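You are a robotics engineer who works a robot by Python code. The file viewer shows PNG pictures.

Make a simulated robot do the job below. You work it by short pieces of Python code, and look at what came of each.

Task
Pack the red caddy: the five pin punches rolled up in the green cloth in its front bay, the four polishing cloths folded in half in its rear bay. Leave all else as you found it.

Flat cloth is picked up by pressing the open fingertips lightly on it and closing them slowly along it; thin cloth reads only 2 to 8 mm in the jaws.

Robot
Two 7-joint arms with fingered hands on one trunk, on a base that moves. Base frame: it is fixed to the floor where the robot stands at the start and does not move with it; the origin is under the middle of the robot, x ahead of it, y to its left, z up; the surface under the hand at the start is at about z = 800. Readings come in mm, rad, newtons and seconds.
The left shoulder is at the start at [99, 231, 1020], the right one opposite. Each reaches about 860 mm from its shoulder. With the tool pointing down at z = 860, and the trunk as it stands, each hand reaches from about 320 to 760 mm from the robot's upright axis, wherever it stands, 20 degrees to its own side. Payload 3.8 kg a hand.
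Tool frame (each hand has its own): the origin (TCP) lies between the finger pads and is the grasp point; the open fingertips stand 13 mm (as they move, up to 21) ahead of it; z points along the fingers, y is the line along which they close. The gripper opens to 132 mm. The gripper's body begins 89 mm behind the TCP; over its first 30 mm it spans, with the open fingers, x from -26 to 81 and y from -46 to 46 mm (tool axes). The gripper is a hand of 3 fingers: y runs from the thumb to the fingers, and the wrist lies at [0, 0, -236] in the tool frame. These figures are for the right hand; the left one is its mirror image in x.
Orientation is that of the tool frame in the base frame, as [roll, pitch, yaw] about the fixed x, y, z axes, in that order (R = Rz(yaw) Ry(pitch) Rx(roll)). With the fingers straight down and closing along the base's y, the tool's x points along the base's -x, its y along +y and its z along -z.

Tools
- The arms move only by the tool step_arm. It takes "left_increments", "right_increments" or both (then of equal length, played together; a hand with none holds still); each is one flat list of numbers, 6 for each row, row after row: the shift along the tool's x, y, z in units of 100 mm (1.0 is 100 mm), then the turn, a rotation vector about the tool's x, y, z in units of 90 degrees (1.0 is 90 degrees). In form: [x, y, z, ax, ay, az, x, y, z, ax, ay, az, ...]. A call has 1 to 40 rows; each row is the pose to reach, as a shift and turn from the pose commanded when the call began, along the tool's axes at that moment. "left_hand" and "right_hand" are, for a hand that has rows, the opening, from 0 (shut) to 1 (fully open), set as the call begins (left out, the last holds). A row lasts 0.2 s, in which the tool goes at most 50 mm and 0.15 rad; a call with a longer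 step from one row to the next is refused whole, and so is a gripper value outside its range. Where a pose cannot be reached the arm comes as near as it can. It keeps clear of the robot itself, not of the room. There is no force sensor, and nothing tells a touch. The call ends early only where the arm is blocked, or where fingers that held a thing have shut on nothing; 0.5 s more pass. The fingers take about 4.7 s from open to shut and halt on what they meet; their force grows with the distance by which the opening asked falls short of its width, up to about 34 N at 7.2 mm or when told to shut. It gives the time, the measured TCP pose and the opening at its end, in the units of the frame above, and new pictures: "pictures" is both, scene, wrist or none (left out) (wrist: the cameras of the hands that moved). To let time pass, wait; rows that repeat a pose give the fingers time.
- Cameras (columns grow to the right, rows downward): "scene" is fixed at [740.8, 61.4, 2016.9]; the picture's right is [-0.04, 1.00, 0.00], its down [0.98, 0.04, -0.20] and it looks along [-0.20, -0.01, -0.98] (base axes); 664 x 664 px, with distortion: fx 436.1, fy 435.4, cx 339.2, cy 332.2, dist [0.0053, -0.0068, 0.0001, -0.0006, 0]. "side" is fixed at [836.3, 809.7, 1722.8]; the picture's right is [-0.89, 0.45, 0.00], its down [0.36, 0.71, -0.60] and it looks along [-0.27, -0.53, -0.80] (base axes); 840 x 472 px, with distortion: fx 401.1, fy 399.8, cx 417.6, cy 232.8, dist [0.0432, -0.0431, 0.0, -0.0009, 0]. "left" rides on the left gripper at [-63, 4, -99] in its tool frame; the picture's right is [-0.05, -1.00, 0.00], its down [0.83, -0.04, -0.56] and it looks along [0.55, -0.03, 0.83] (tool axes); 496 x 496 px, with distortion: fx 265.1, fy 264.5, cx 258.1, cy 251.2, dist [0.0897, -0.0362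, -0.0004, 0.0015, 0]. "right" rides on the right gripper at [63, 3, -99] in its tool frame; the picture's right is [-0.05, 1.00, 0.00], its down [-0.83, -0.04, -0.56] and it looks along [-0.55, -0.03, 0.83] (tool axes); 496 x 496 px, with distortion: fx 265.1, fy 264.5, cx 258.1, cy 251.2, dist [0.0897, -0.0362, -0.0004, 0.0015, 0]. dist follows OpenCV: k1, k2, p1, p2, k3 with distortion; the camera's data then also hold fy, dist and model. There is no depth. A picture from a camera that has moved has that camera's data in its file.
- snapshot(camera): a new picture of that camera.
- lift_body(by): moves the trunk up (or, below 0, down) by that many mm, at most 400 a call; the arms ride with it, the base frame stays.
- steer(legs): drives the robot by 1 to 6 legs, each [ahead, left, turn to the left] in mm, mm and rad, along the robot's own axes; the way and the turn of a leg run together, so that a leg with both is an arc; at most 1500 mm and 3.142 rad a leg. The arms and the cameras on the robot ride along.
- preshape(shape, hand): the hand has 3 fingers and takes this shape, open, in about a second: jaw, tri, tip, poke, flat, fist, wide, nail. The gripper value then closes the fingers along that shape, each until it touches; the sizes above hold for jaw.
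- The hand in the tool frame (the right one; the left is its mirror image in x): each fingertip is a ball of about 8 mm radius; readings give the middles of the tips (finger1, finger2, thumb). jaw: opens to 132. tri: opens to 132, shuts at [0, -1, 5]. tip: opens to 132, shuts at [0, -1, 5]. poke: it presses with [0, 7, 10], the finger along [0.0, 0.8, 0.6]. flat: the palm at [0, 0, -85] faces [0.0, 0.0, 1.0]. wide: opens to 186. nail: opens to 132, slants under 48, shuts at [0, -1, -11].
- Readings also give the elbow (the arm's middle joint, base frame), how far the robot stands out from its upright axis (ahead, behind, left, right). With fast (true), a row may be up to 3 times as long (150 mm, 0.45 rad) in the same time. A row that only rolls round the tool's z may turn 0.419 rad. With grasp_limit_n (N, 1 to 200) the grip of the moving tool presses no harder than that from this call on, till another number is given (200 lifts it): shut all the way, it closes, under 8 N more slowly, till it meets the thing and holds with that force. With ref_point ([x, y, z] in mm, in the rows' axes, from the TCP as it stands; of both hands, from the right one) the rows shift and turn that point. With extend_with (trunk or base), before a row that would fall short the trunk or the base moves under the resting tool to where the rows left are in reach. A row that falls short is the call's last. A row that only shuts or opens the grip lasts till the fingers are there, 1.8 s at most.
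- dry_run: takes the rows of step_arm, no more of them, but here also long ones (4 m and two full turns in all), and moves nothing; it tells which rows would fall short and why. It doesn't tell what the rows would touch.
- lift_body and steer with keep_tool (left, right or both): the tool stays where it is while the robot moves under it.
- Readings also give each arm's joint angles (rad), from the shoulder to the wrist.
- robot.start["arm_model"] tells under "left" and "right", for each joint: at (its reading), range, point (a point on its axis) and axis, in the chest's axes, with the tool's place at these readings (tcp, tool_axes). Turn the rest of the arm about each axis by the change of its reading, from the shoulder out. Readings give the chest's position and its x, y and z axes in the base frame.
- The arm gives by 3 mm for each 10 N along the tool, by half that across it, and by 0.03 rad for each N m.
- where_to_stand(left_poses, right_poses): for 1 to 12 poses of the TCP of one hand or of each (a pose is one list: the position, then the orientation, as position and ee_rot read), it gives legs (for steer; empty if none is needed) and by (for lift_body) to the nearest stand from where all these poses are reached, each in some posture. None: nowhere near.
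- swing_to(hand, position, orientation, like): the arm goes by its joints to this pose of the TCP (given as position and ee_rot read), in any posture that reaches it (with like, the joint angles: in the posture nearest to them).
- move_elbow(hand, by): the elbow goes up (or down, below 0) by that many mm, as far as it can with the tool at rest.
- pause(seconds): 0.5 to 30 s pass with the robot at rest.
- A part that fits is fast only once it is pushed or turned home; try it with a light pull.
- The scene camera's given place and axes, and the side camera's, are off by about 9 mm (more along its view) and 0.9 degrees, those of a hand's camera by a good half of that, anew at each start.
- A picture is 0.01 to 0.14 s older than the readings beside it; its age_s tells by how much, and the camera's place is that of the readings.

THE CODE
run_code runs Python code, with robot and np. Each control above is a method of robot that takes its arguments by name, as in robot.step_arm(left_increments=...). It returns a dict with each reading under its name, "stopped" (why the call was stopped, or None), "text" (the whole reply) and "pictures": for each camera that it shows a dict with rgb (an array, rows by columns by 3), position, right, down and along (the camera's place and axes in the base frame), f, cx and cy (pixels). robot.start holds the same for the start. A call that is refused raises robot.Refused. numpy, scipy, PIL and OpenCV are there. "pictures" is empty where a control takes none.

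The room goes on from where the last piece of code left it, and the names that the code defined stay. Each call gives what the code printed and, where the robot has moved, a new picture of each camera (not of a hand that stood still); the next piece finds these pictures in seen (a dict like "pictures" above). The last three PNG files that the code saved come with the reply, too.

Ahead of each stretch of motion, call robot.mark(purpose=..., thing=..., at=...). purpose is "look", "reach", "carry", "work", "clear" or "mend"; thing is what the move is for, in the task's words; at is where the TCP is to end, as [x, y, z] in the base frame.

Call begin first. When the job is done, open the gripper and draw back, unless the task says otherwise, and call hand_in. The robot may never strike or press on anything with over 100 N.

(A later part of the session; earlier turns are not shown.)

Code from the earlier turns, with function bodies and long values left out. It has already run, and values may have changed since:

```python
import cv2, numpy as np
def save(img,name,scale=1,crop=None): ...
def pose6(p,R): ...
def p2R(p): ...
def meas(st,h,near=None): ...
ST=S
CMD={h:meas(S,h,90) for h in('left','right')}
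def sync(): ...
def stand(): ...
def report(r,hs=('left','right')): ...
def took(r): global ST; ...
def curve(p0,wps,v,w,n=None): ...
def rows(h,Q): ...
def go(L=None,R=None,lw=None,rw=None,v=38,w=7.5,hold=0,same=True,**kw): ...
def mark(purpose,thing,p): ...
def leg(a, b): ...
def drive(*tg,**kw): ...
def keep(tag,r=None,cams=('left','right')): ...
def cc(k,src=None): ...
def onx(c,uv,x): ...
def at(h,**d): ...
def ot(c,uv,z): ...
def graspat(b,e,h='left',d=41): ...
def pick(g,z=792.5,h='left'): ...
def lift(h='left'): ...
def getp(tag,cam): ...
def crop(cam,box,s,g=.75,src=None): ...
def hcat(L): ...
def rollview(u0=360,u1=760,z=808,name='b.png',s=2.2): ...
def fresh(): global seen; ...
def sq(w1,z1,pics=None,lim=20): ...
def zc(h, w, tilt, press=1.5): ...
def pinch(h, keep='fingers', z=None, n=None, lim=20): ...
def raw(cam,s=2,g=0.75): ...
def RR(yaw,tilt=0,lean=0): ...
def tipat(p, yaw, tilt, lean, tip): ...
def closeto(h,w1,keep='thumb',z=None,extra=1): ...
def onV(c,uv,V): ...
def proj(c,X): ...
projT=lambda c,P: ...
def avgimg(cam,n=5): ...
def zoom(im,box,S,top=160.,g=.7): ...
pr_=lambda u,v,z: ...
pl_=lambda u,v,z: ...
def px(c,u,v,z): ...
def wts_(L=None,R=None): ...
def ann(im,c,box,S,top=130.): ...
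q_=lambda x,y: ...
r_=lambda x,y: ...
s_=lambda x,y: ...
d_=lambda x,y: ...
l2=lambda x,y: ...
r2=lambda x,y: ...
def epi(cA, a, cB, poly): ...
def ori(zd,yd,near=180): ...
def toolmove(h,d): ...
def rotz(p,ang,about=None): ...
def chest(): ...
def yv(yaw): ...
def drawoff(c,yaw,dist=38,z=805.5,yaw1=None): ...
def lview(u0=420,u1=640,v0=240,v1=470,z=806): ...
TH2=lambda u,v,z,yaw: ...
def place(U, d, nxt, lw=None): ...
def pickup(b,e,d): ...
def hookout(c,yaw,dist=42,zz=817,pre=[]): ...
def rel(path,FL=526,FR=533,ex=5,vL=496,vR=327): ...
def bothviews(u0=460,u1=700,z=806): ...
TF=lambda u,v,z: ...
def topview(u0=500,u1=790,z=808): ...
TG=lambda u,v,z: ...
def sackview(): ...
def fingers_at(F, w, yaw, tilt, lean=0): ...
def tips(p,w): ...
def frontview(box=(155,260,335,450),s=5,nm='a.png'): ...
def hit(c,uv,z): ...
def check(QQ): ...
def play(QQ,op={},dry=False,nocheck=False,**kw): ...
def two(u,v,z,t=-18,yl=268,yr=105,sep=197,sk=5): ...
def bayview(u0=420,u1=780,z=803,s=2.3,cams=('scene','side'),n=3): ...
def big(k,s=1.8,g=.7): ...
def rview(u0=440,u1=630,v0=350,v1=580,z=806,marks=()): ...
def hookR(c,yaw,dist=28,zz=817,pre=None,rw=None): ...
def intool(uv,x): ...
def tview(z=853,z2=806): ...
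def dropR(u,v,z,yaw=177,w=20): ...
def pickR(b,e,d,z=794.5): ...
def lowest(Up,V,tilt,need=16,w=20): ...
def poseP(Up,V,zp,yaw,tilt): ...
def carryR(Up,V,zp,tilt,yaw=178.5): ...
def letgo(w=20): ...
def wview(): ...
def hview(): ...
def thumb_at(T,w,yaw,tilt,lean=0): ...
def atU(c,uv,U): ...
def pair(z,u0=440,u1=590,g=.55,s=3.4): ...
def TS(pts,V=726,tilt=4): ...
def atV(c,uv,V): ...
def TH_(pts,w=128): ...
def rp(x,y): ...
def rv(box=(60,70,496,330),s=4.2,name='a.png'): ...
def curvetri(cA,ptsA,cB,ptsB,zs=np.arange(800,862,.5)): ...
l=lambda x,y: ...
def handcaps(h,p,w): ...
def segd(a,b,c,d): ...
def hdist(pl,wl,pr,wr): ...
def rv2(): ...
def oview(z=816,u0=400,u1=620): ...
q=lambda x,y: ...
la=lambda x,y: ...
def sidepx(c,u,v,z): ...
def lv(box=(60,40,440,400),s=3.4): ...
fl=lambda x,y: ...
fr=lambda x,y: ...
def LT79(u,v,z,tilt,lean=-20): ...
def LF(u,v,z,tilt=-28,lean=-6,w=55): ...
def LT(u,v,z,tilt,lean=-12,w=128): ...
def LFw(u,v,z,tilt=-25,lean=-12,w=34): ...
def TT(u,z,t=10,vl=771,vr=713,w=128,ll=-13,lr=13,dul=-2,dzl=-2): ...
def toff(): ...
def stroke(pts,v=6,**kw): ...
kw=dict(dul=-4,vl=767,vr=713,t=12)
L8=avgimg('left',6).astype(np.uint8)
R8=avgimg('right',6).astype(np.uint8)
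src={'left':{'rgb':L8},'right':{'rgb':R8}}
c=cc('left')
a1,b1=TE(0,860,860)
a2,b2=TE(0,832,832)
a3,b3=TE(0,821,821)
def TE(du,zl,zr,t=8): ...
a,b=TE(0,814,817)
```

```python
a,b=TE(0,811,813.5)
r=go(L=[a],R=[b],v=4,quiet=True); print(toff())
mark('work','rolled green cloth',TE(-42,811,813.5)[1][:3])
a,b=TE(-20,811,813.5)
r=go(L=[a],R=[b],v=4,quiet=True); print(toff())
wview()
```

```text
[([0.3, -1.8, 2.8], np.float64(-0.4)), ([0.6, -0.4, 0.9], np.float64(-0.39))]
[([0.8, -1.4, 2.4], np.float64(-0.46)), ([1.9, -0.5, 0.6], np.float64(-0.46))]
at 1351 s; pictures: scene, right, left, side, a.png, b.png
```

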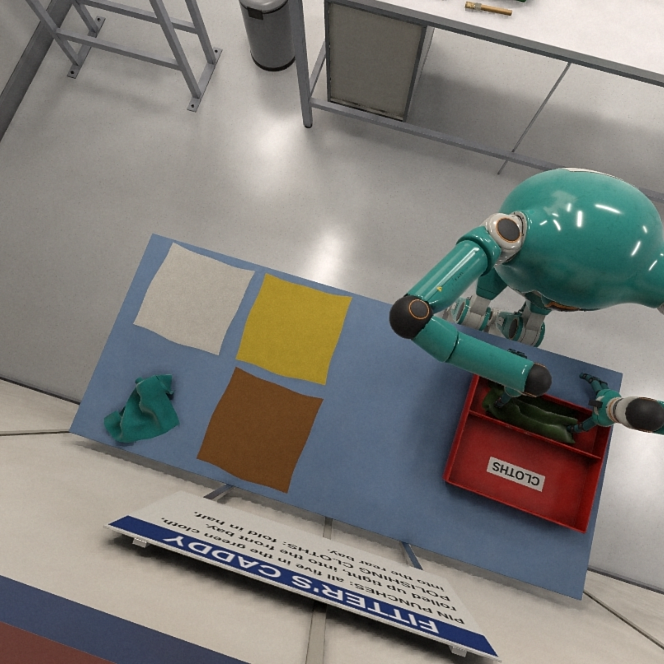

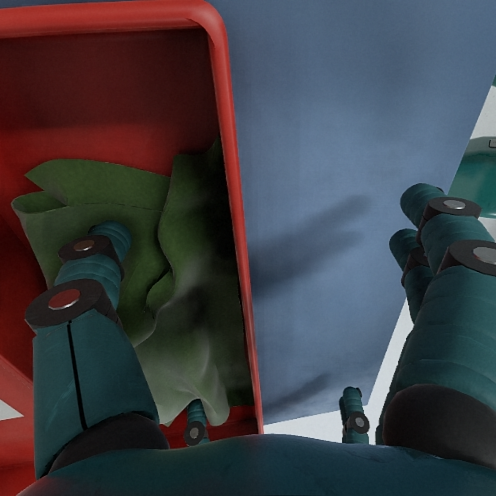

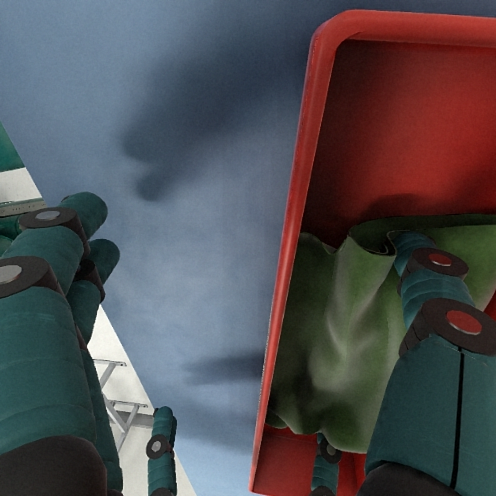

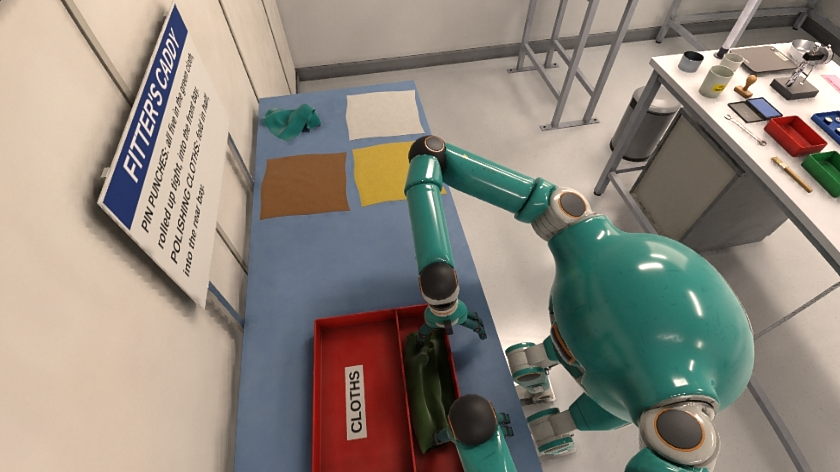

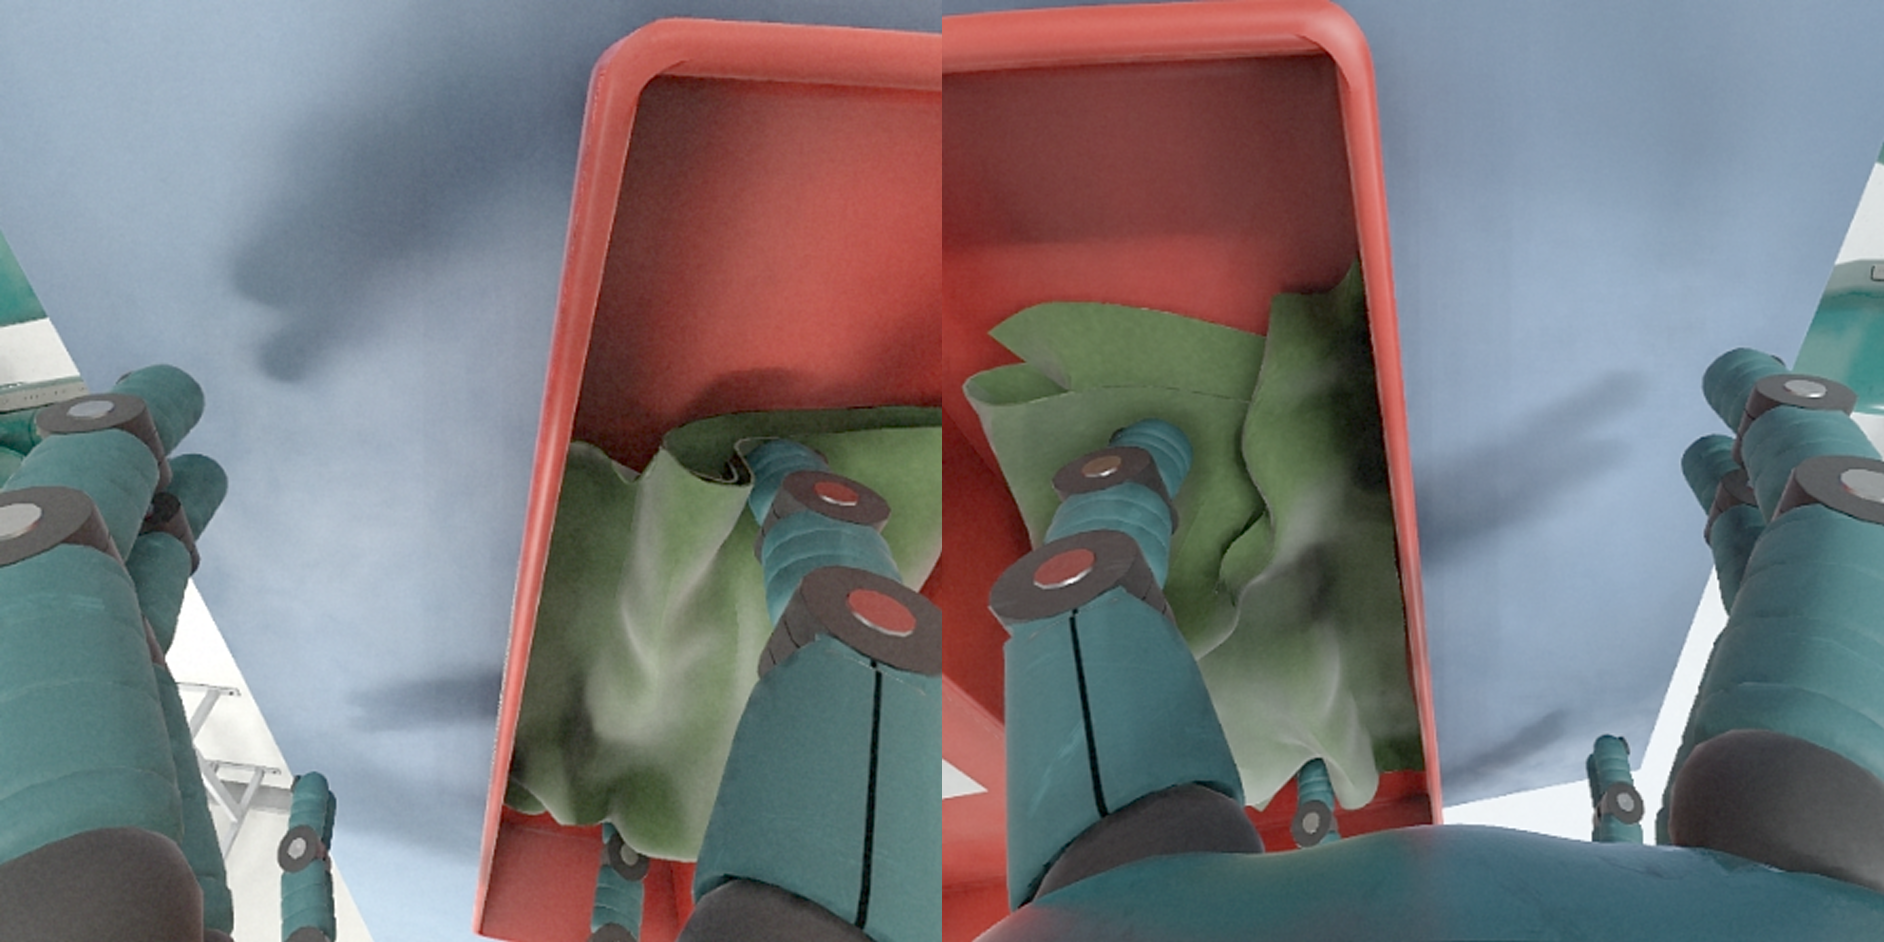

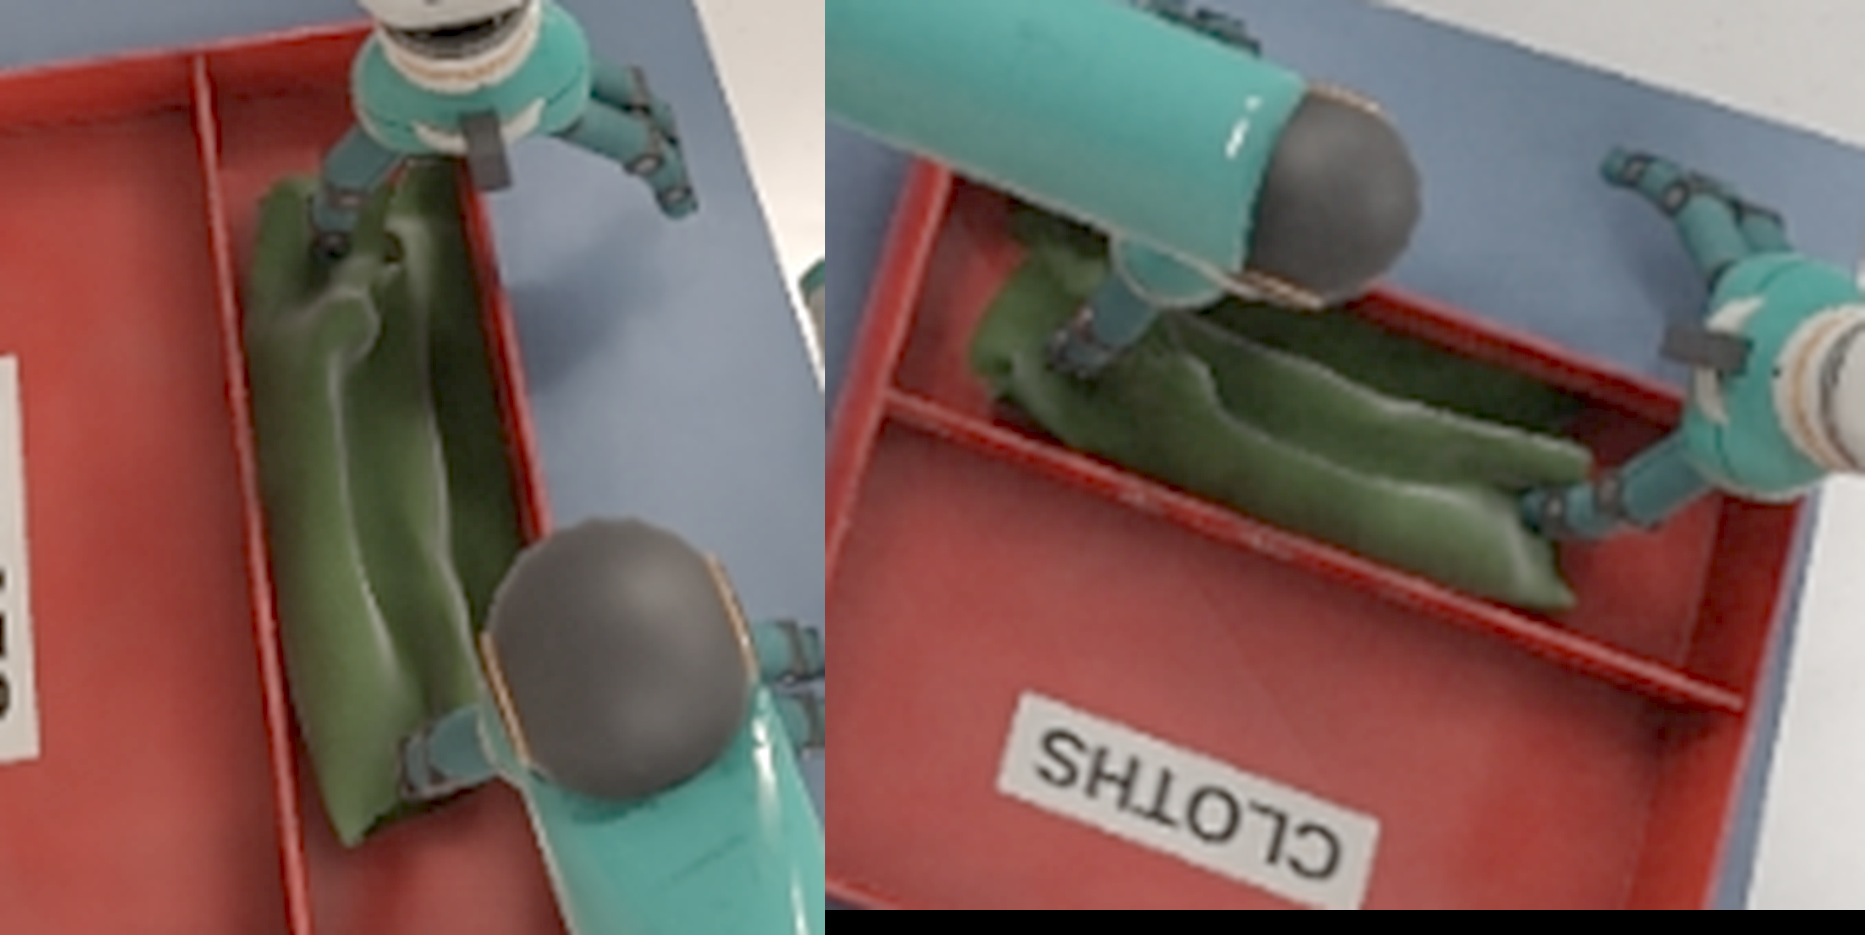

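```python
a,b=TE(-44,811,813.5)
r=go(L=[a],R=[b],v=4,quiet=True); print(toff())
wview()
```

```text
[([1.3, -1.2, 2.8], np.float64(-0.56)), ([2.0, -0.3, 1.0], np.float64(-0.57))]
at 1354 s; pictures: scene, right, left, side, a.png, b.png
```

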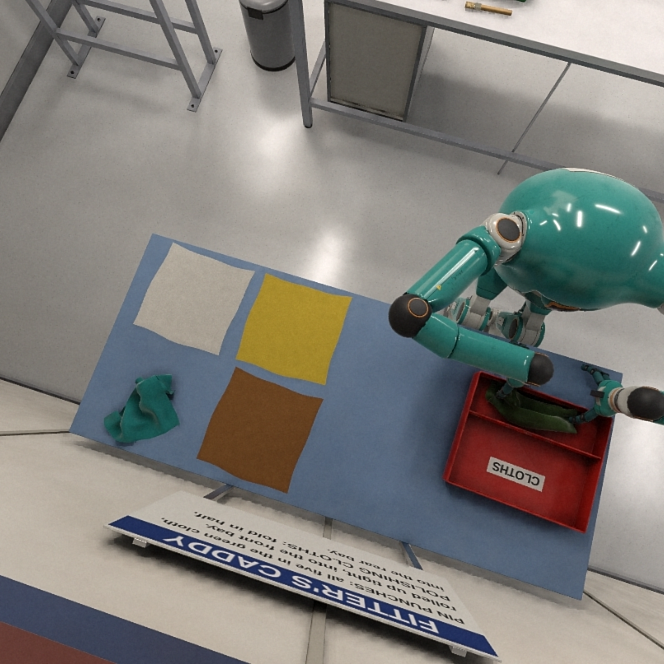

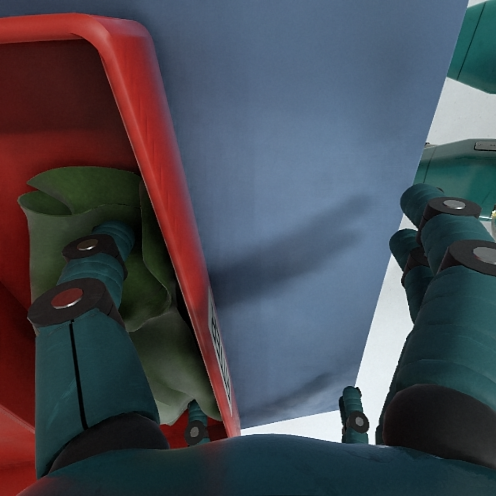

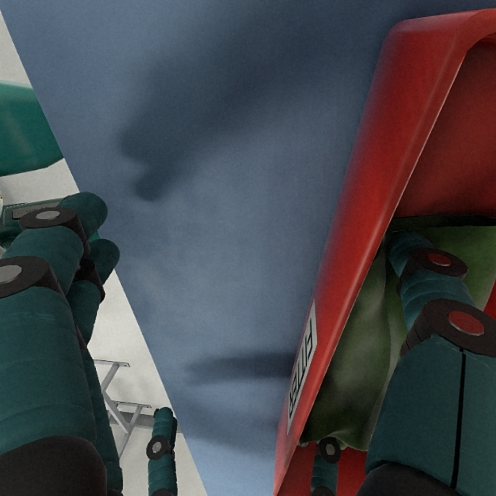

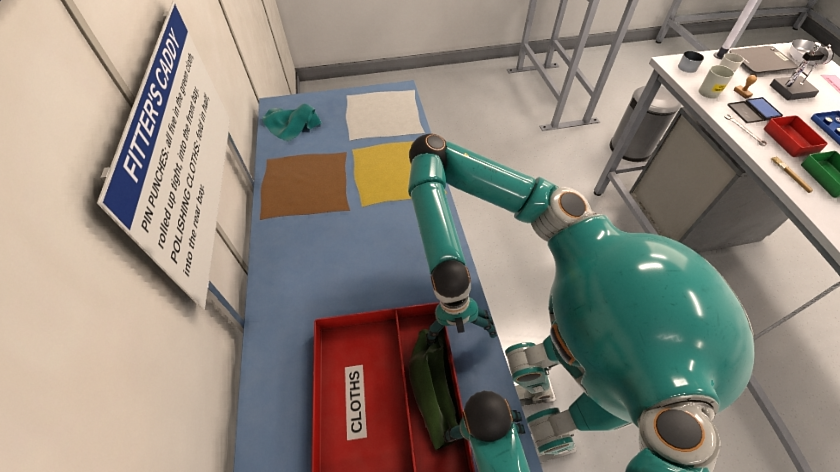

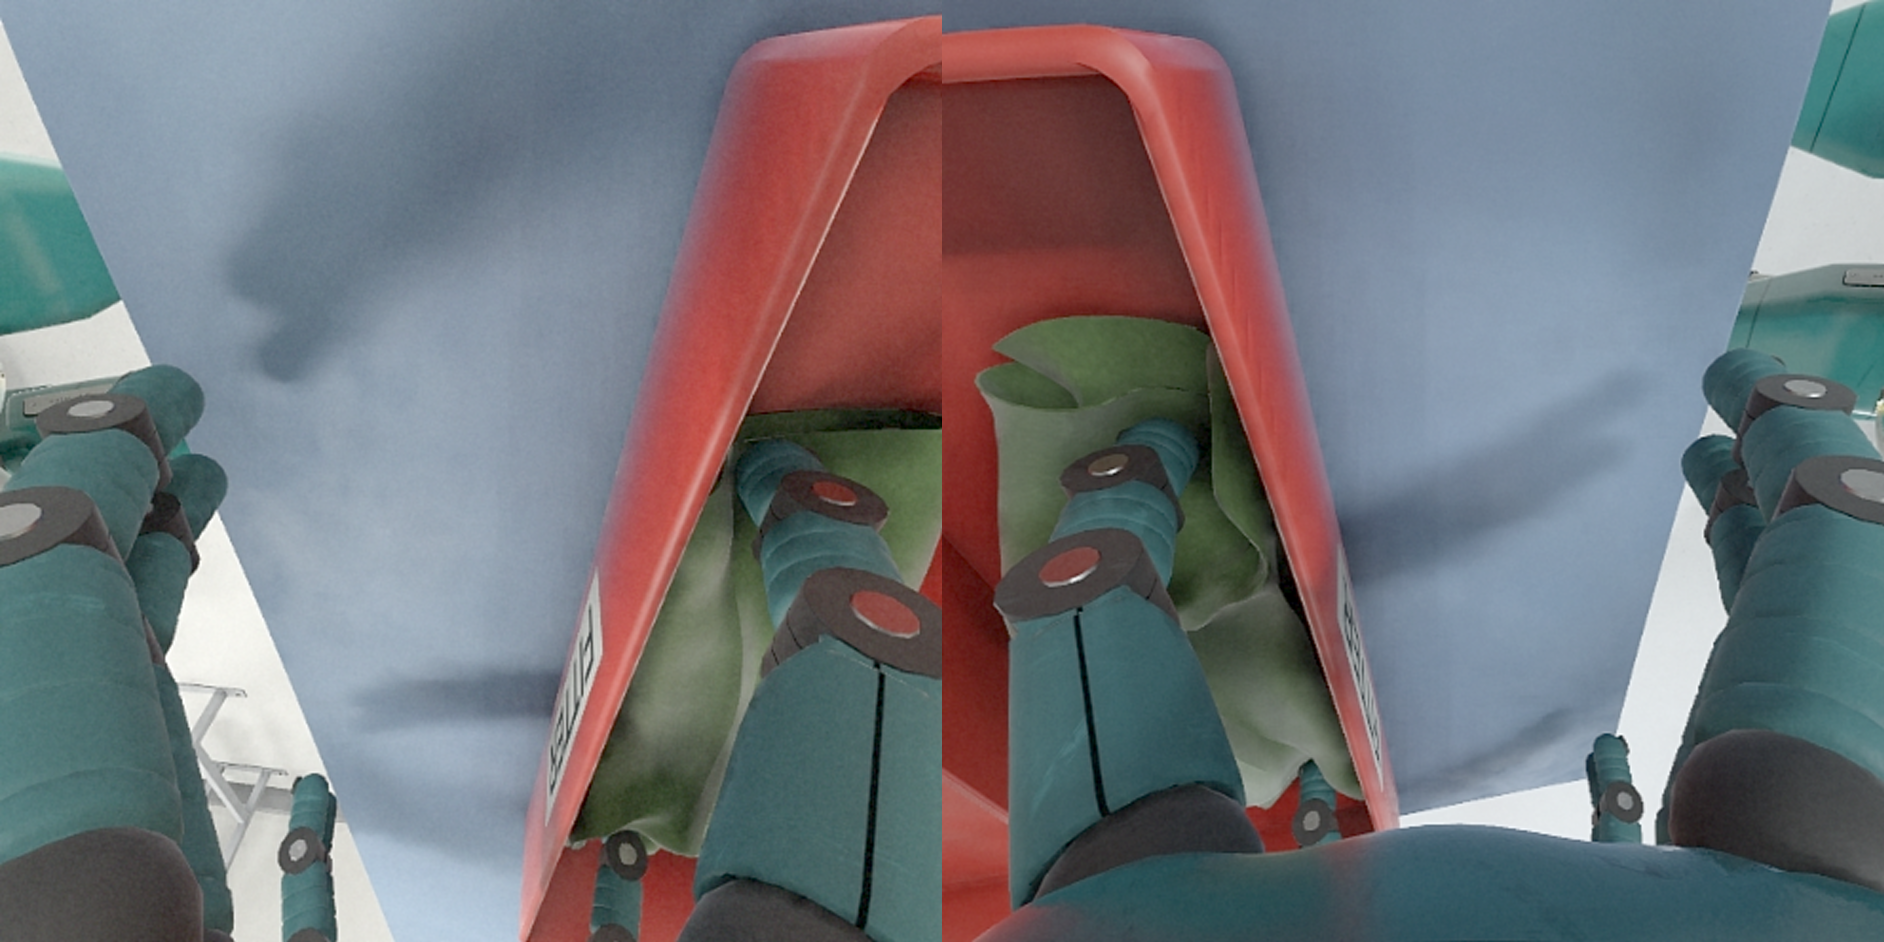

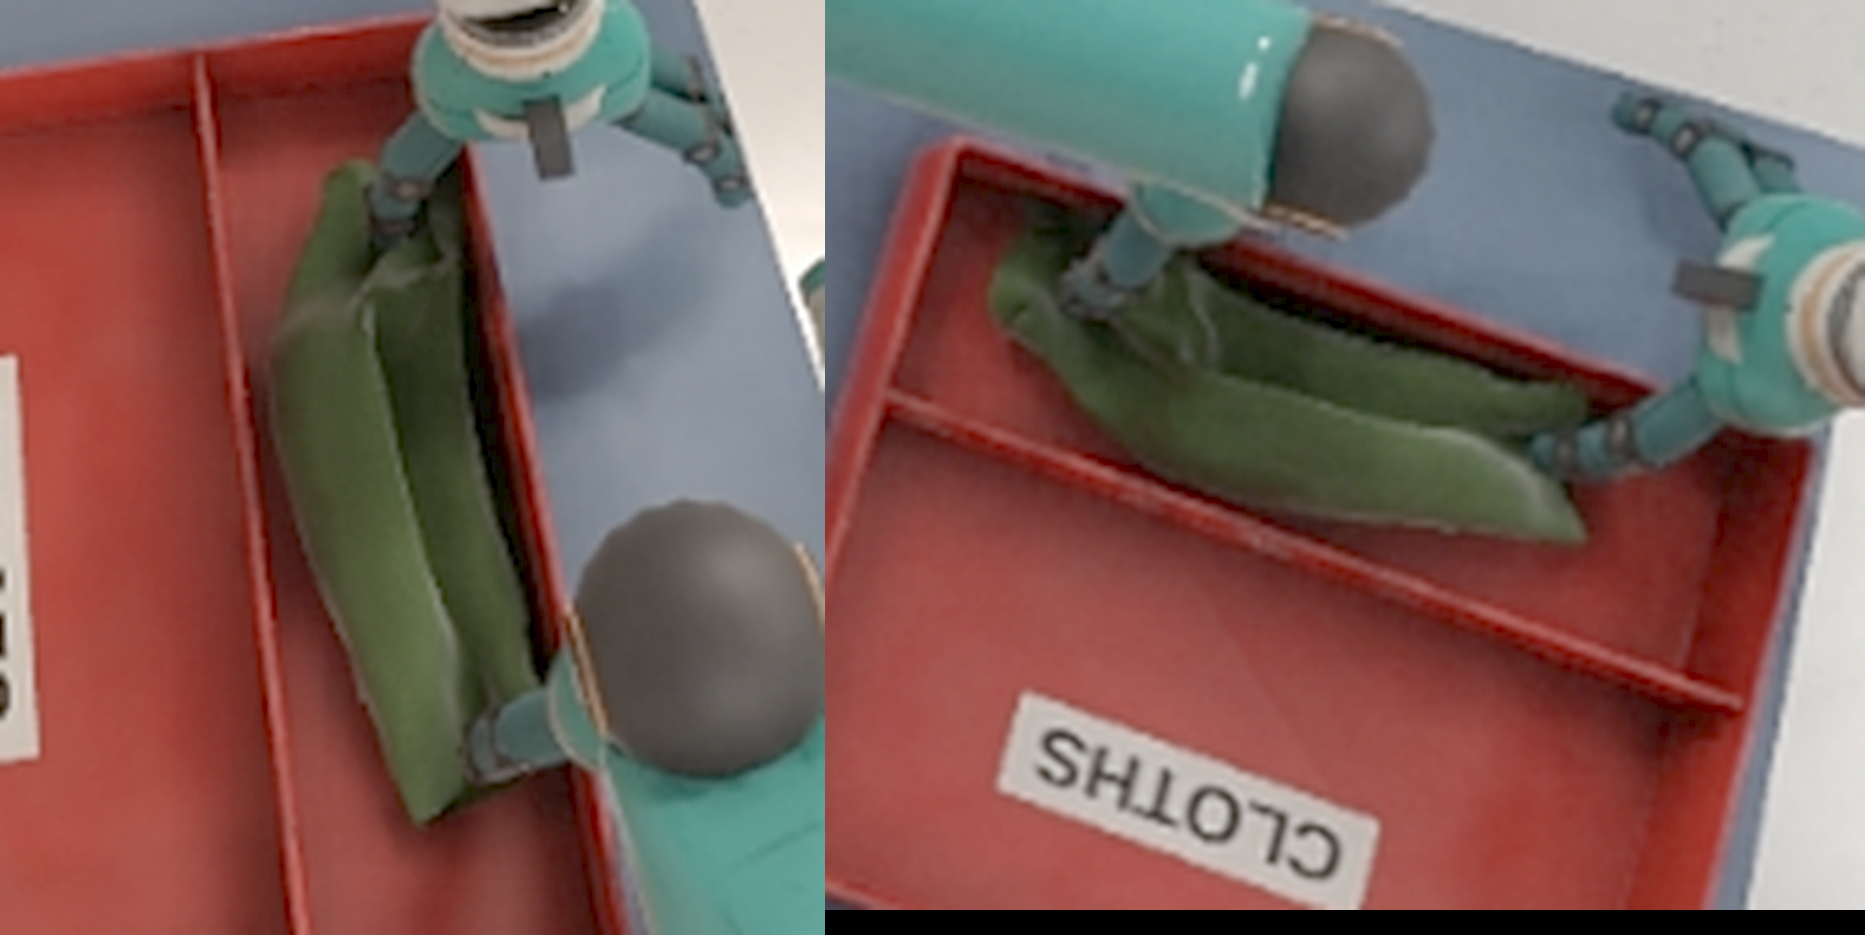

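```python
oview(816,440,620)
kw=dict(dul=-4,vl=765,vr=709,t=5)
a0,b0=TE(-42,835,835); a1,b1=TE(-25,872,872); a2,b2=TT(558,876,vl=782,vr=694,dul=-4,t=6); a3,b3=TT(564,862,**kw)
print(hdist(a3,128,b3,128), tips(b3,128)[0])
mark('reach','rolled green cloth',b3[:3])
r=go(L=[a0,a1,a2,a3],R=[b0,b1,b2,b3],v=22,quiet=True); print(toff())
wview()
```

```text
(np.float64(15.3), 0, 3) [420.80739409 716.56817188 875.25142966]
[([0.6, -2.3, -0.4], np.float64(0.23)), ([1.4, -0.5, -0.7], np.float64(0.33))]
at 1356 s; pictures: scene, right, left, side, a.png, b.png
```

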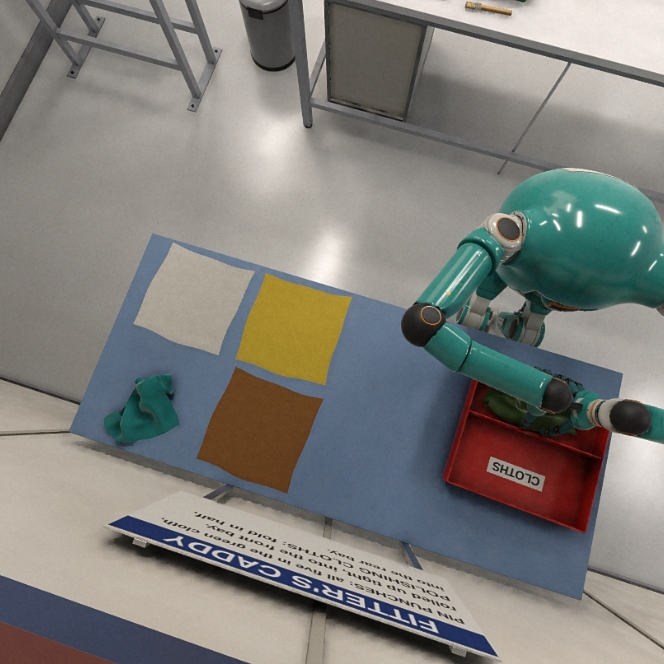

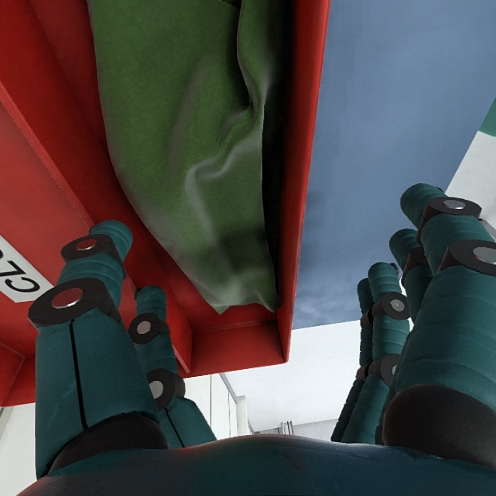

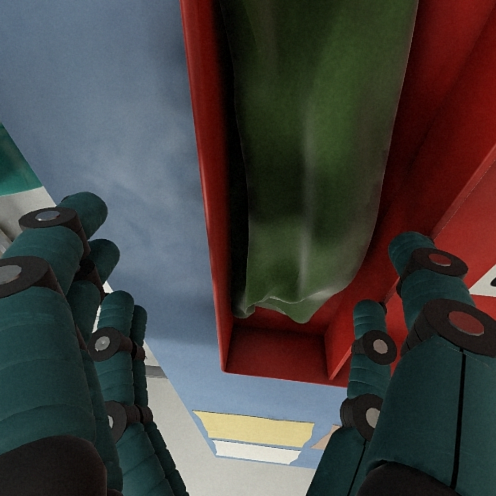

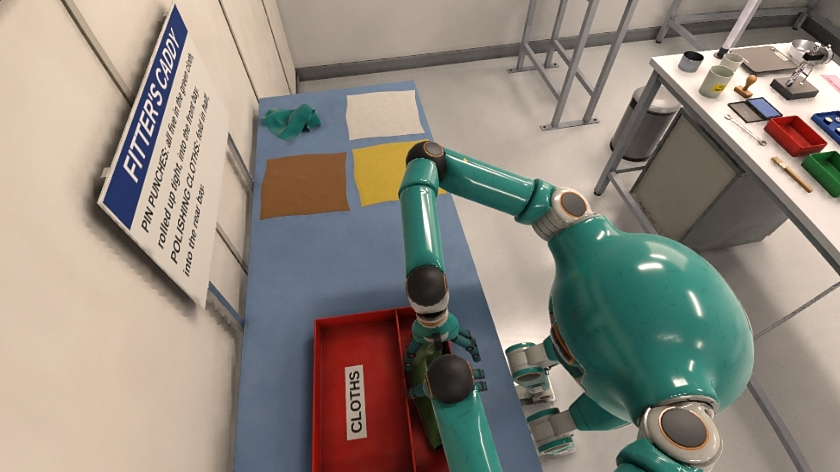

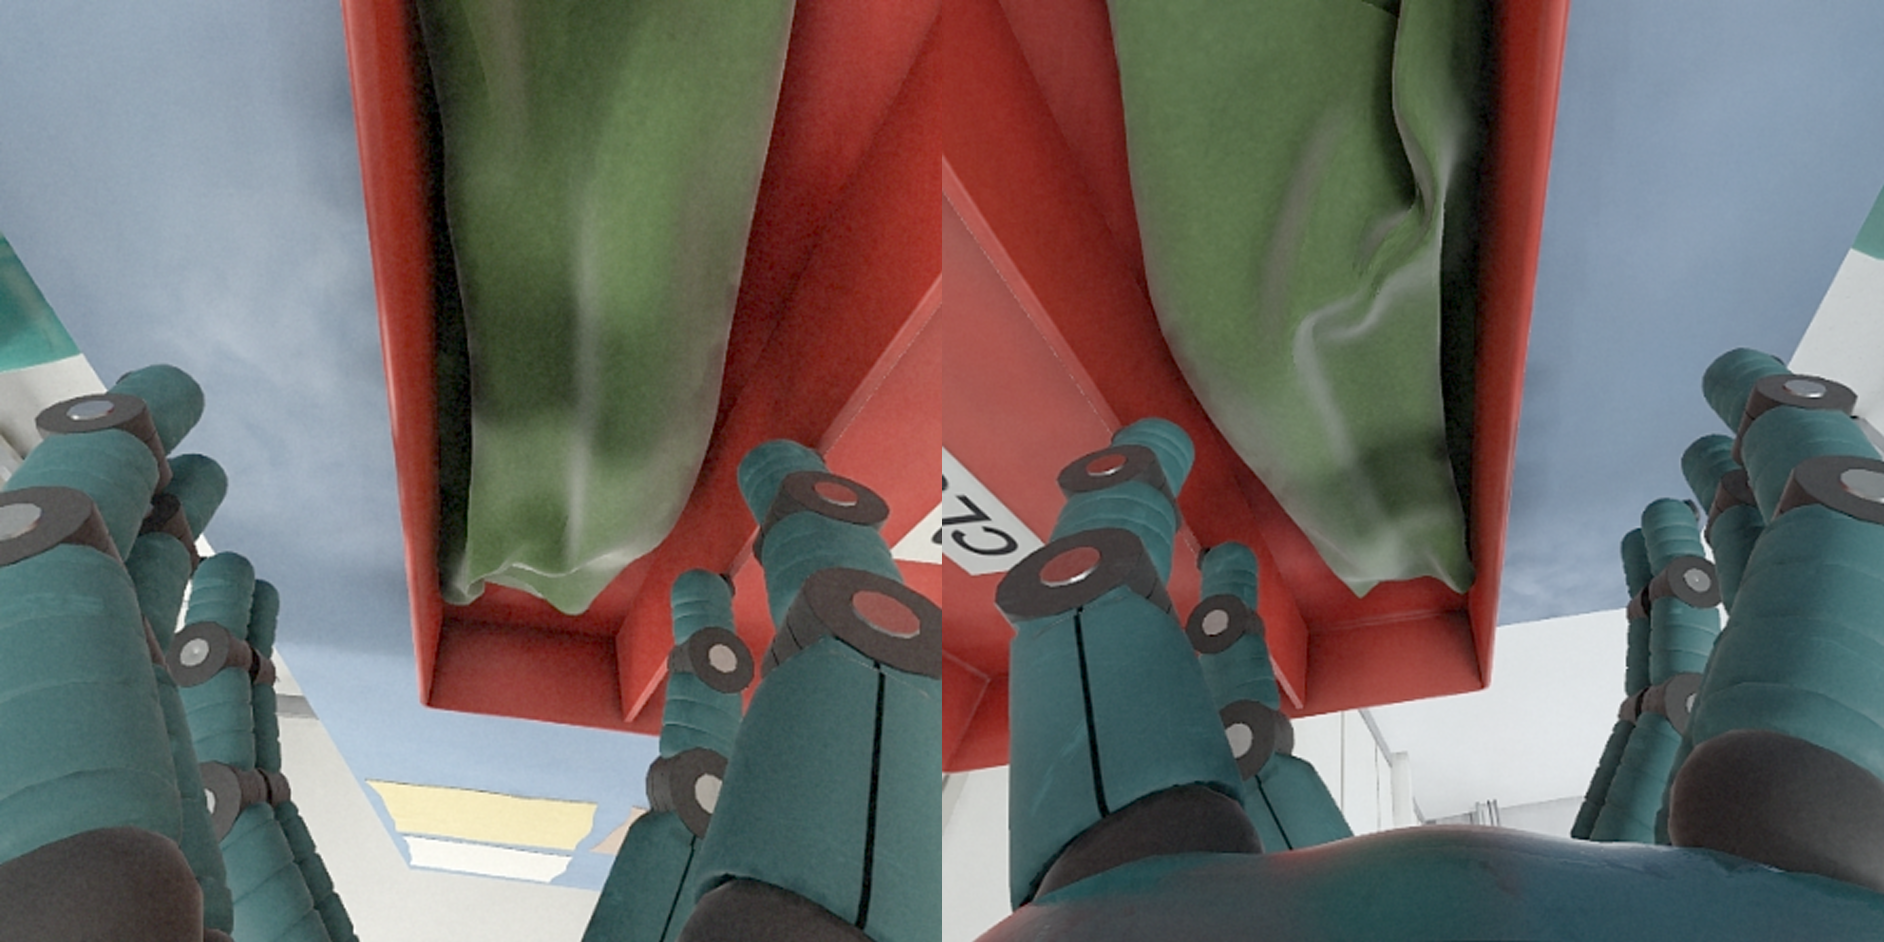

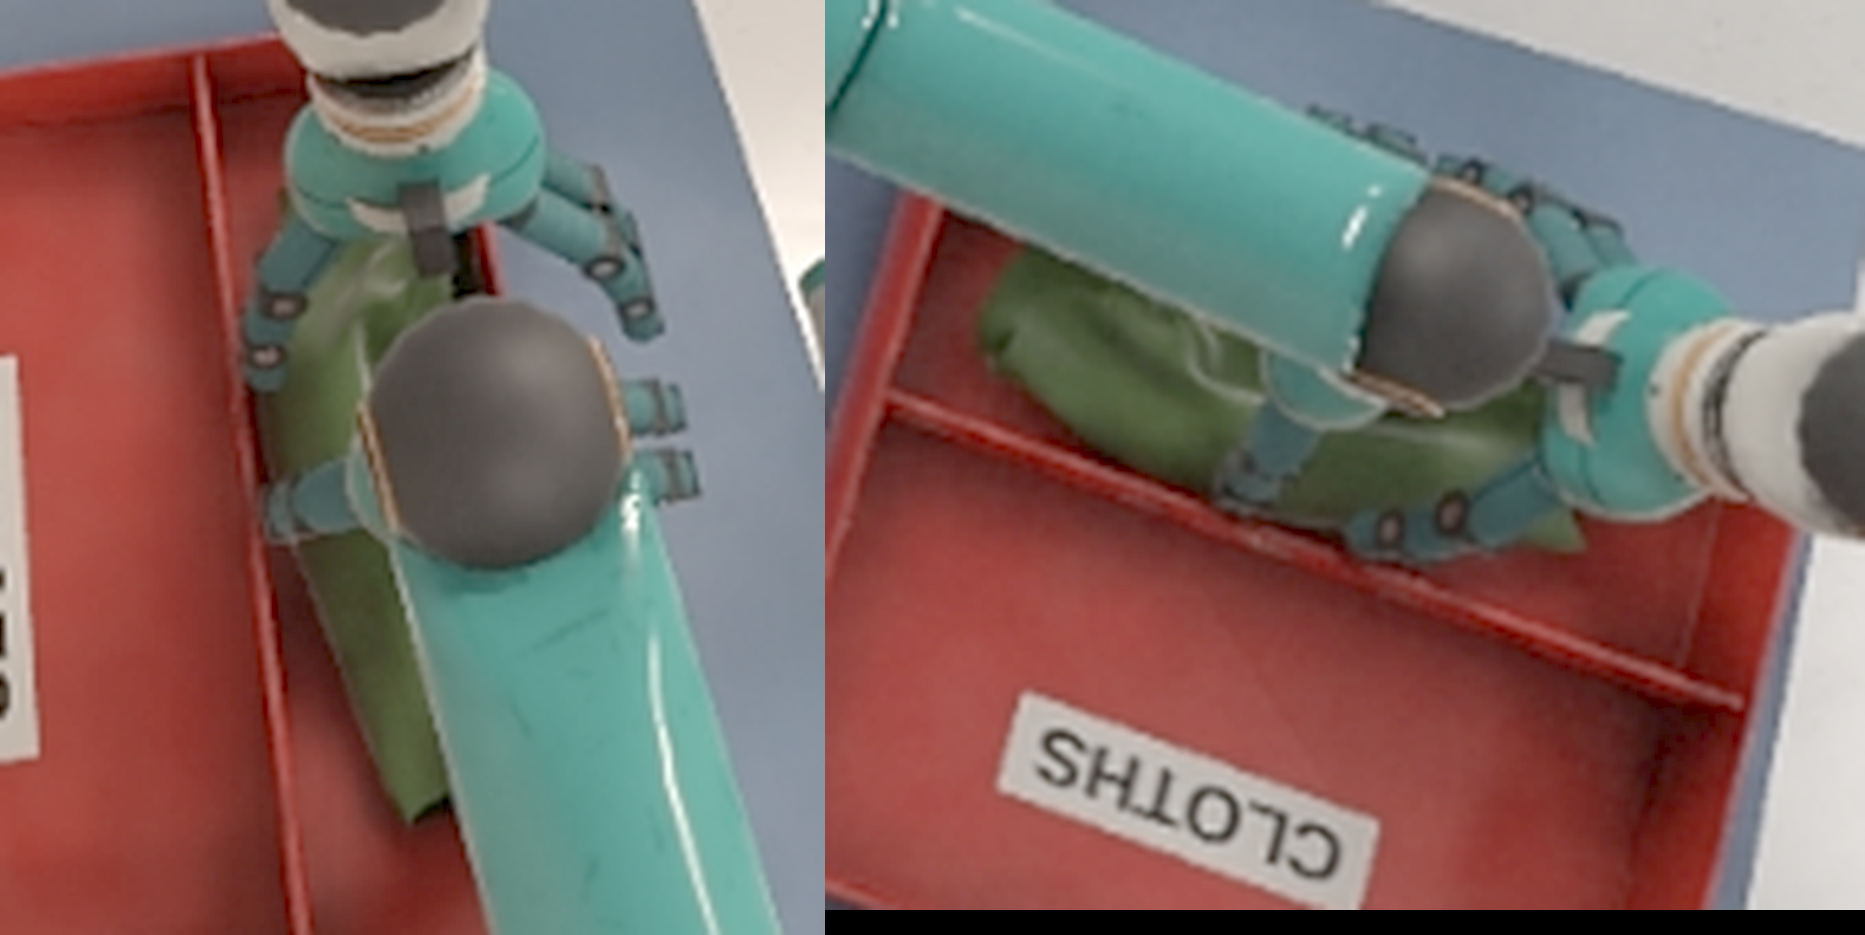

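```python
cl,cr_=cc('left'),cc('right')
print('L div',[np.round(ot(cl,(x/1.9,y/1.9),852),1).tolist() for x,y in [(938,275),(820,447),(628,720)]])
print('R div',[np.round(ot(cr_,rp(x,y),852),1).tolist() for x,y in [(950,172),(1118,428),(1302,708)]])
print('L rear',[np.round(ot(cl,(x/1.9,y/1.9),812),1).tolist() for x,y in [(795,10),(740,250),(715,420),(660,545)]])
print('R rear',[np.round(ot(cr_,rp(x,y),812),1).tolist() for x,y in [(1110,10),(1145,280),(1200,410),(1290,520)]])
print('L front',[np.round(ot(cl,(x/1.9,y/1.9),828),1).tolist() for x,y in [(420,10),(455,250),(470,420)]],'wall',np.round(ot(cl,(375/1.9,200/1.9),852),1))
print(tips(meas(ST,'left'),128)[1],tips(meas(ST,'right'),128)[1])
```

```text
L div [[570.5, 807.9, 852.0], [569.9, 766.0, 852.0], [561.0, 573.0, 852.0]]
R div [[570.5, 649.0, 852.0], [573.9, 706.5, 852.0], [583.2, 906.4, 852.0]]
L rear [[544.5, 839.8, 812.0], [550.3, 795.8, 812.0], [561.9, 740.7, 812.0], [560.9, 669.7, 812.0]]
R rear [[547.0, 633.9, 812.0], [567.6, 687.0, 812.0], [572.6, 732.8, 812.0], [561.1, 798.1, 812.0]]
L front [[475.6, 841.2, 828.0], [479.6, 800.7, 828.0], [481.5, 748.5, 828.0]] wall [469.3 818.8 852. ]
[560.56927676 762.70937334 859.5891745 ] [565.40312881 708.49025137 861.2507185 ]
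at 1356 s; pictures: none, as the robot has not moved
```

```python
import time
print(CMD, ST.keys() if isinstance(ST,dict) else type(ST))
fresh()
oview(830,440,620)
```

```text
{'left': array([488.63808927, 769.57141463, 869.30483023, 177.        ,   5.        , -13.        ]), 'right': array([492.78584581, 711.7718062 , 872.99369515, 177.        ,   5.        ,  13.        ])} dict_keys(['stopped', 'text', 'time', 'left_position', 'left_ee_rot', 'left_width', 'left_shape', 'left_fingertips', 'left_joint angles', 'left_elbow', 'right_position', 'right_ee_rot', 'right_width', 'right_shape', 'right_fingertips', 'right_joint angles', 'right_elbow', "left joints allow a turn about the tool's z of", "right joints allow a turn about the tool's z of", 'trunk travel left (down, up)', 'robot x, y, heading', 'stands out', 'chest position', 'chest axes', 'pictures'])
at 1356 s; pictures: b.png
```

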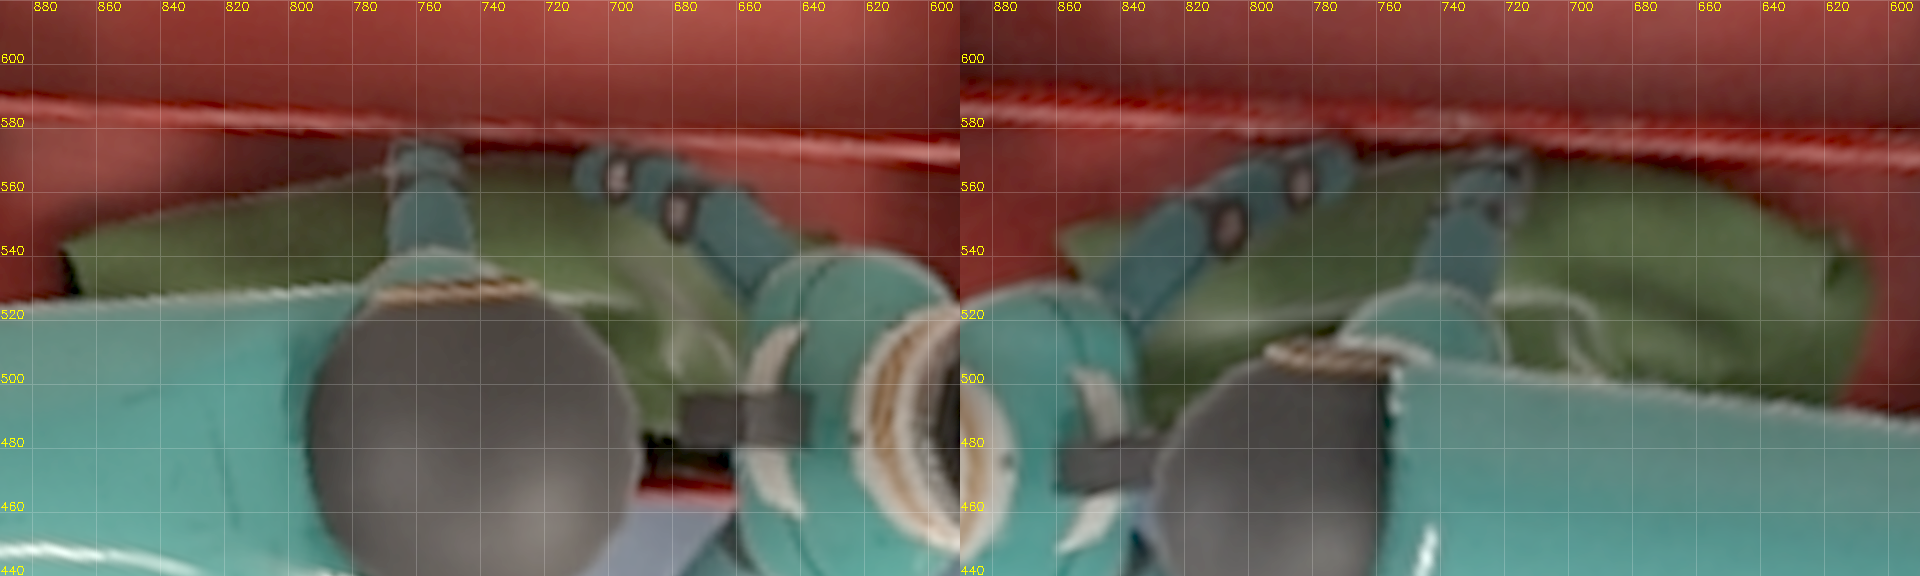

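```python
wview(); print(toff()); print([np.round(tips(CMD[h],128),1) for h in CMD])
```

```text
[([0.6, -2.3, -0.4], np.float64(0.23)), ([1.4, -0.5, -0.7], np.float64(0.33))]
[array([[416.5, 772.1, 869.9],
       [560. , 765. , 860. ]]), array([[420.8, 716.6, 875.3],
       [564. , 709. , 862. ]])]
at 1356 s; pictures: a.png, b.png
```

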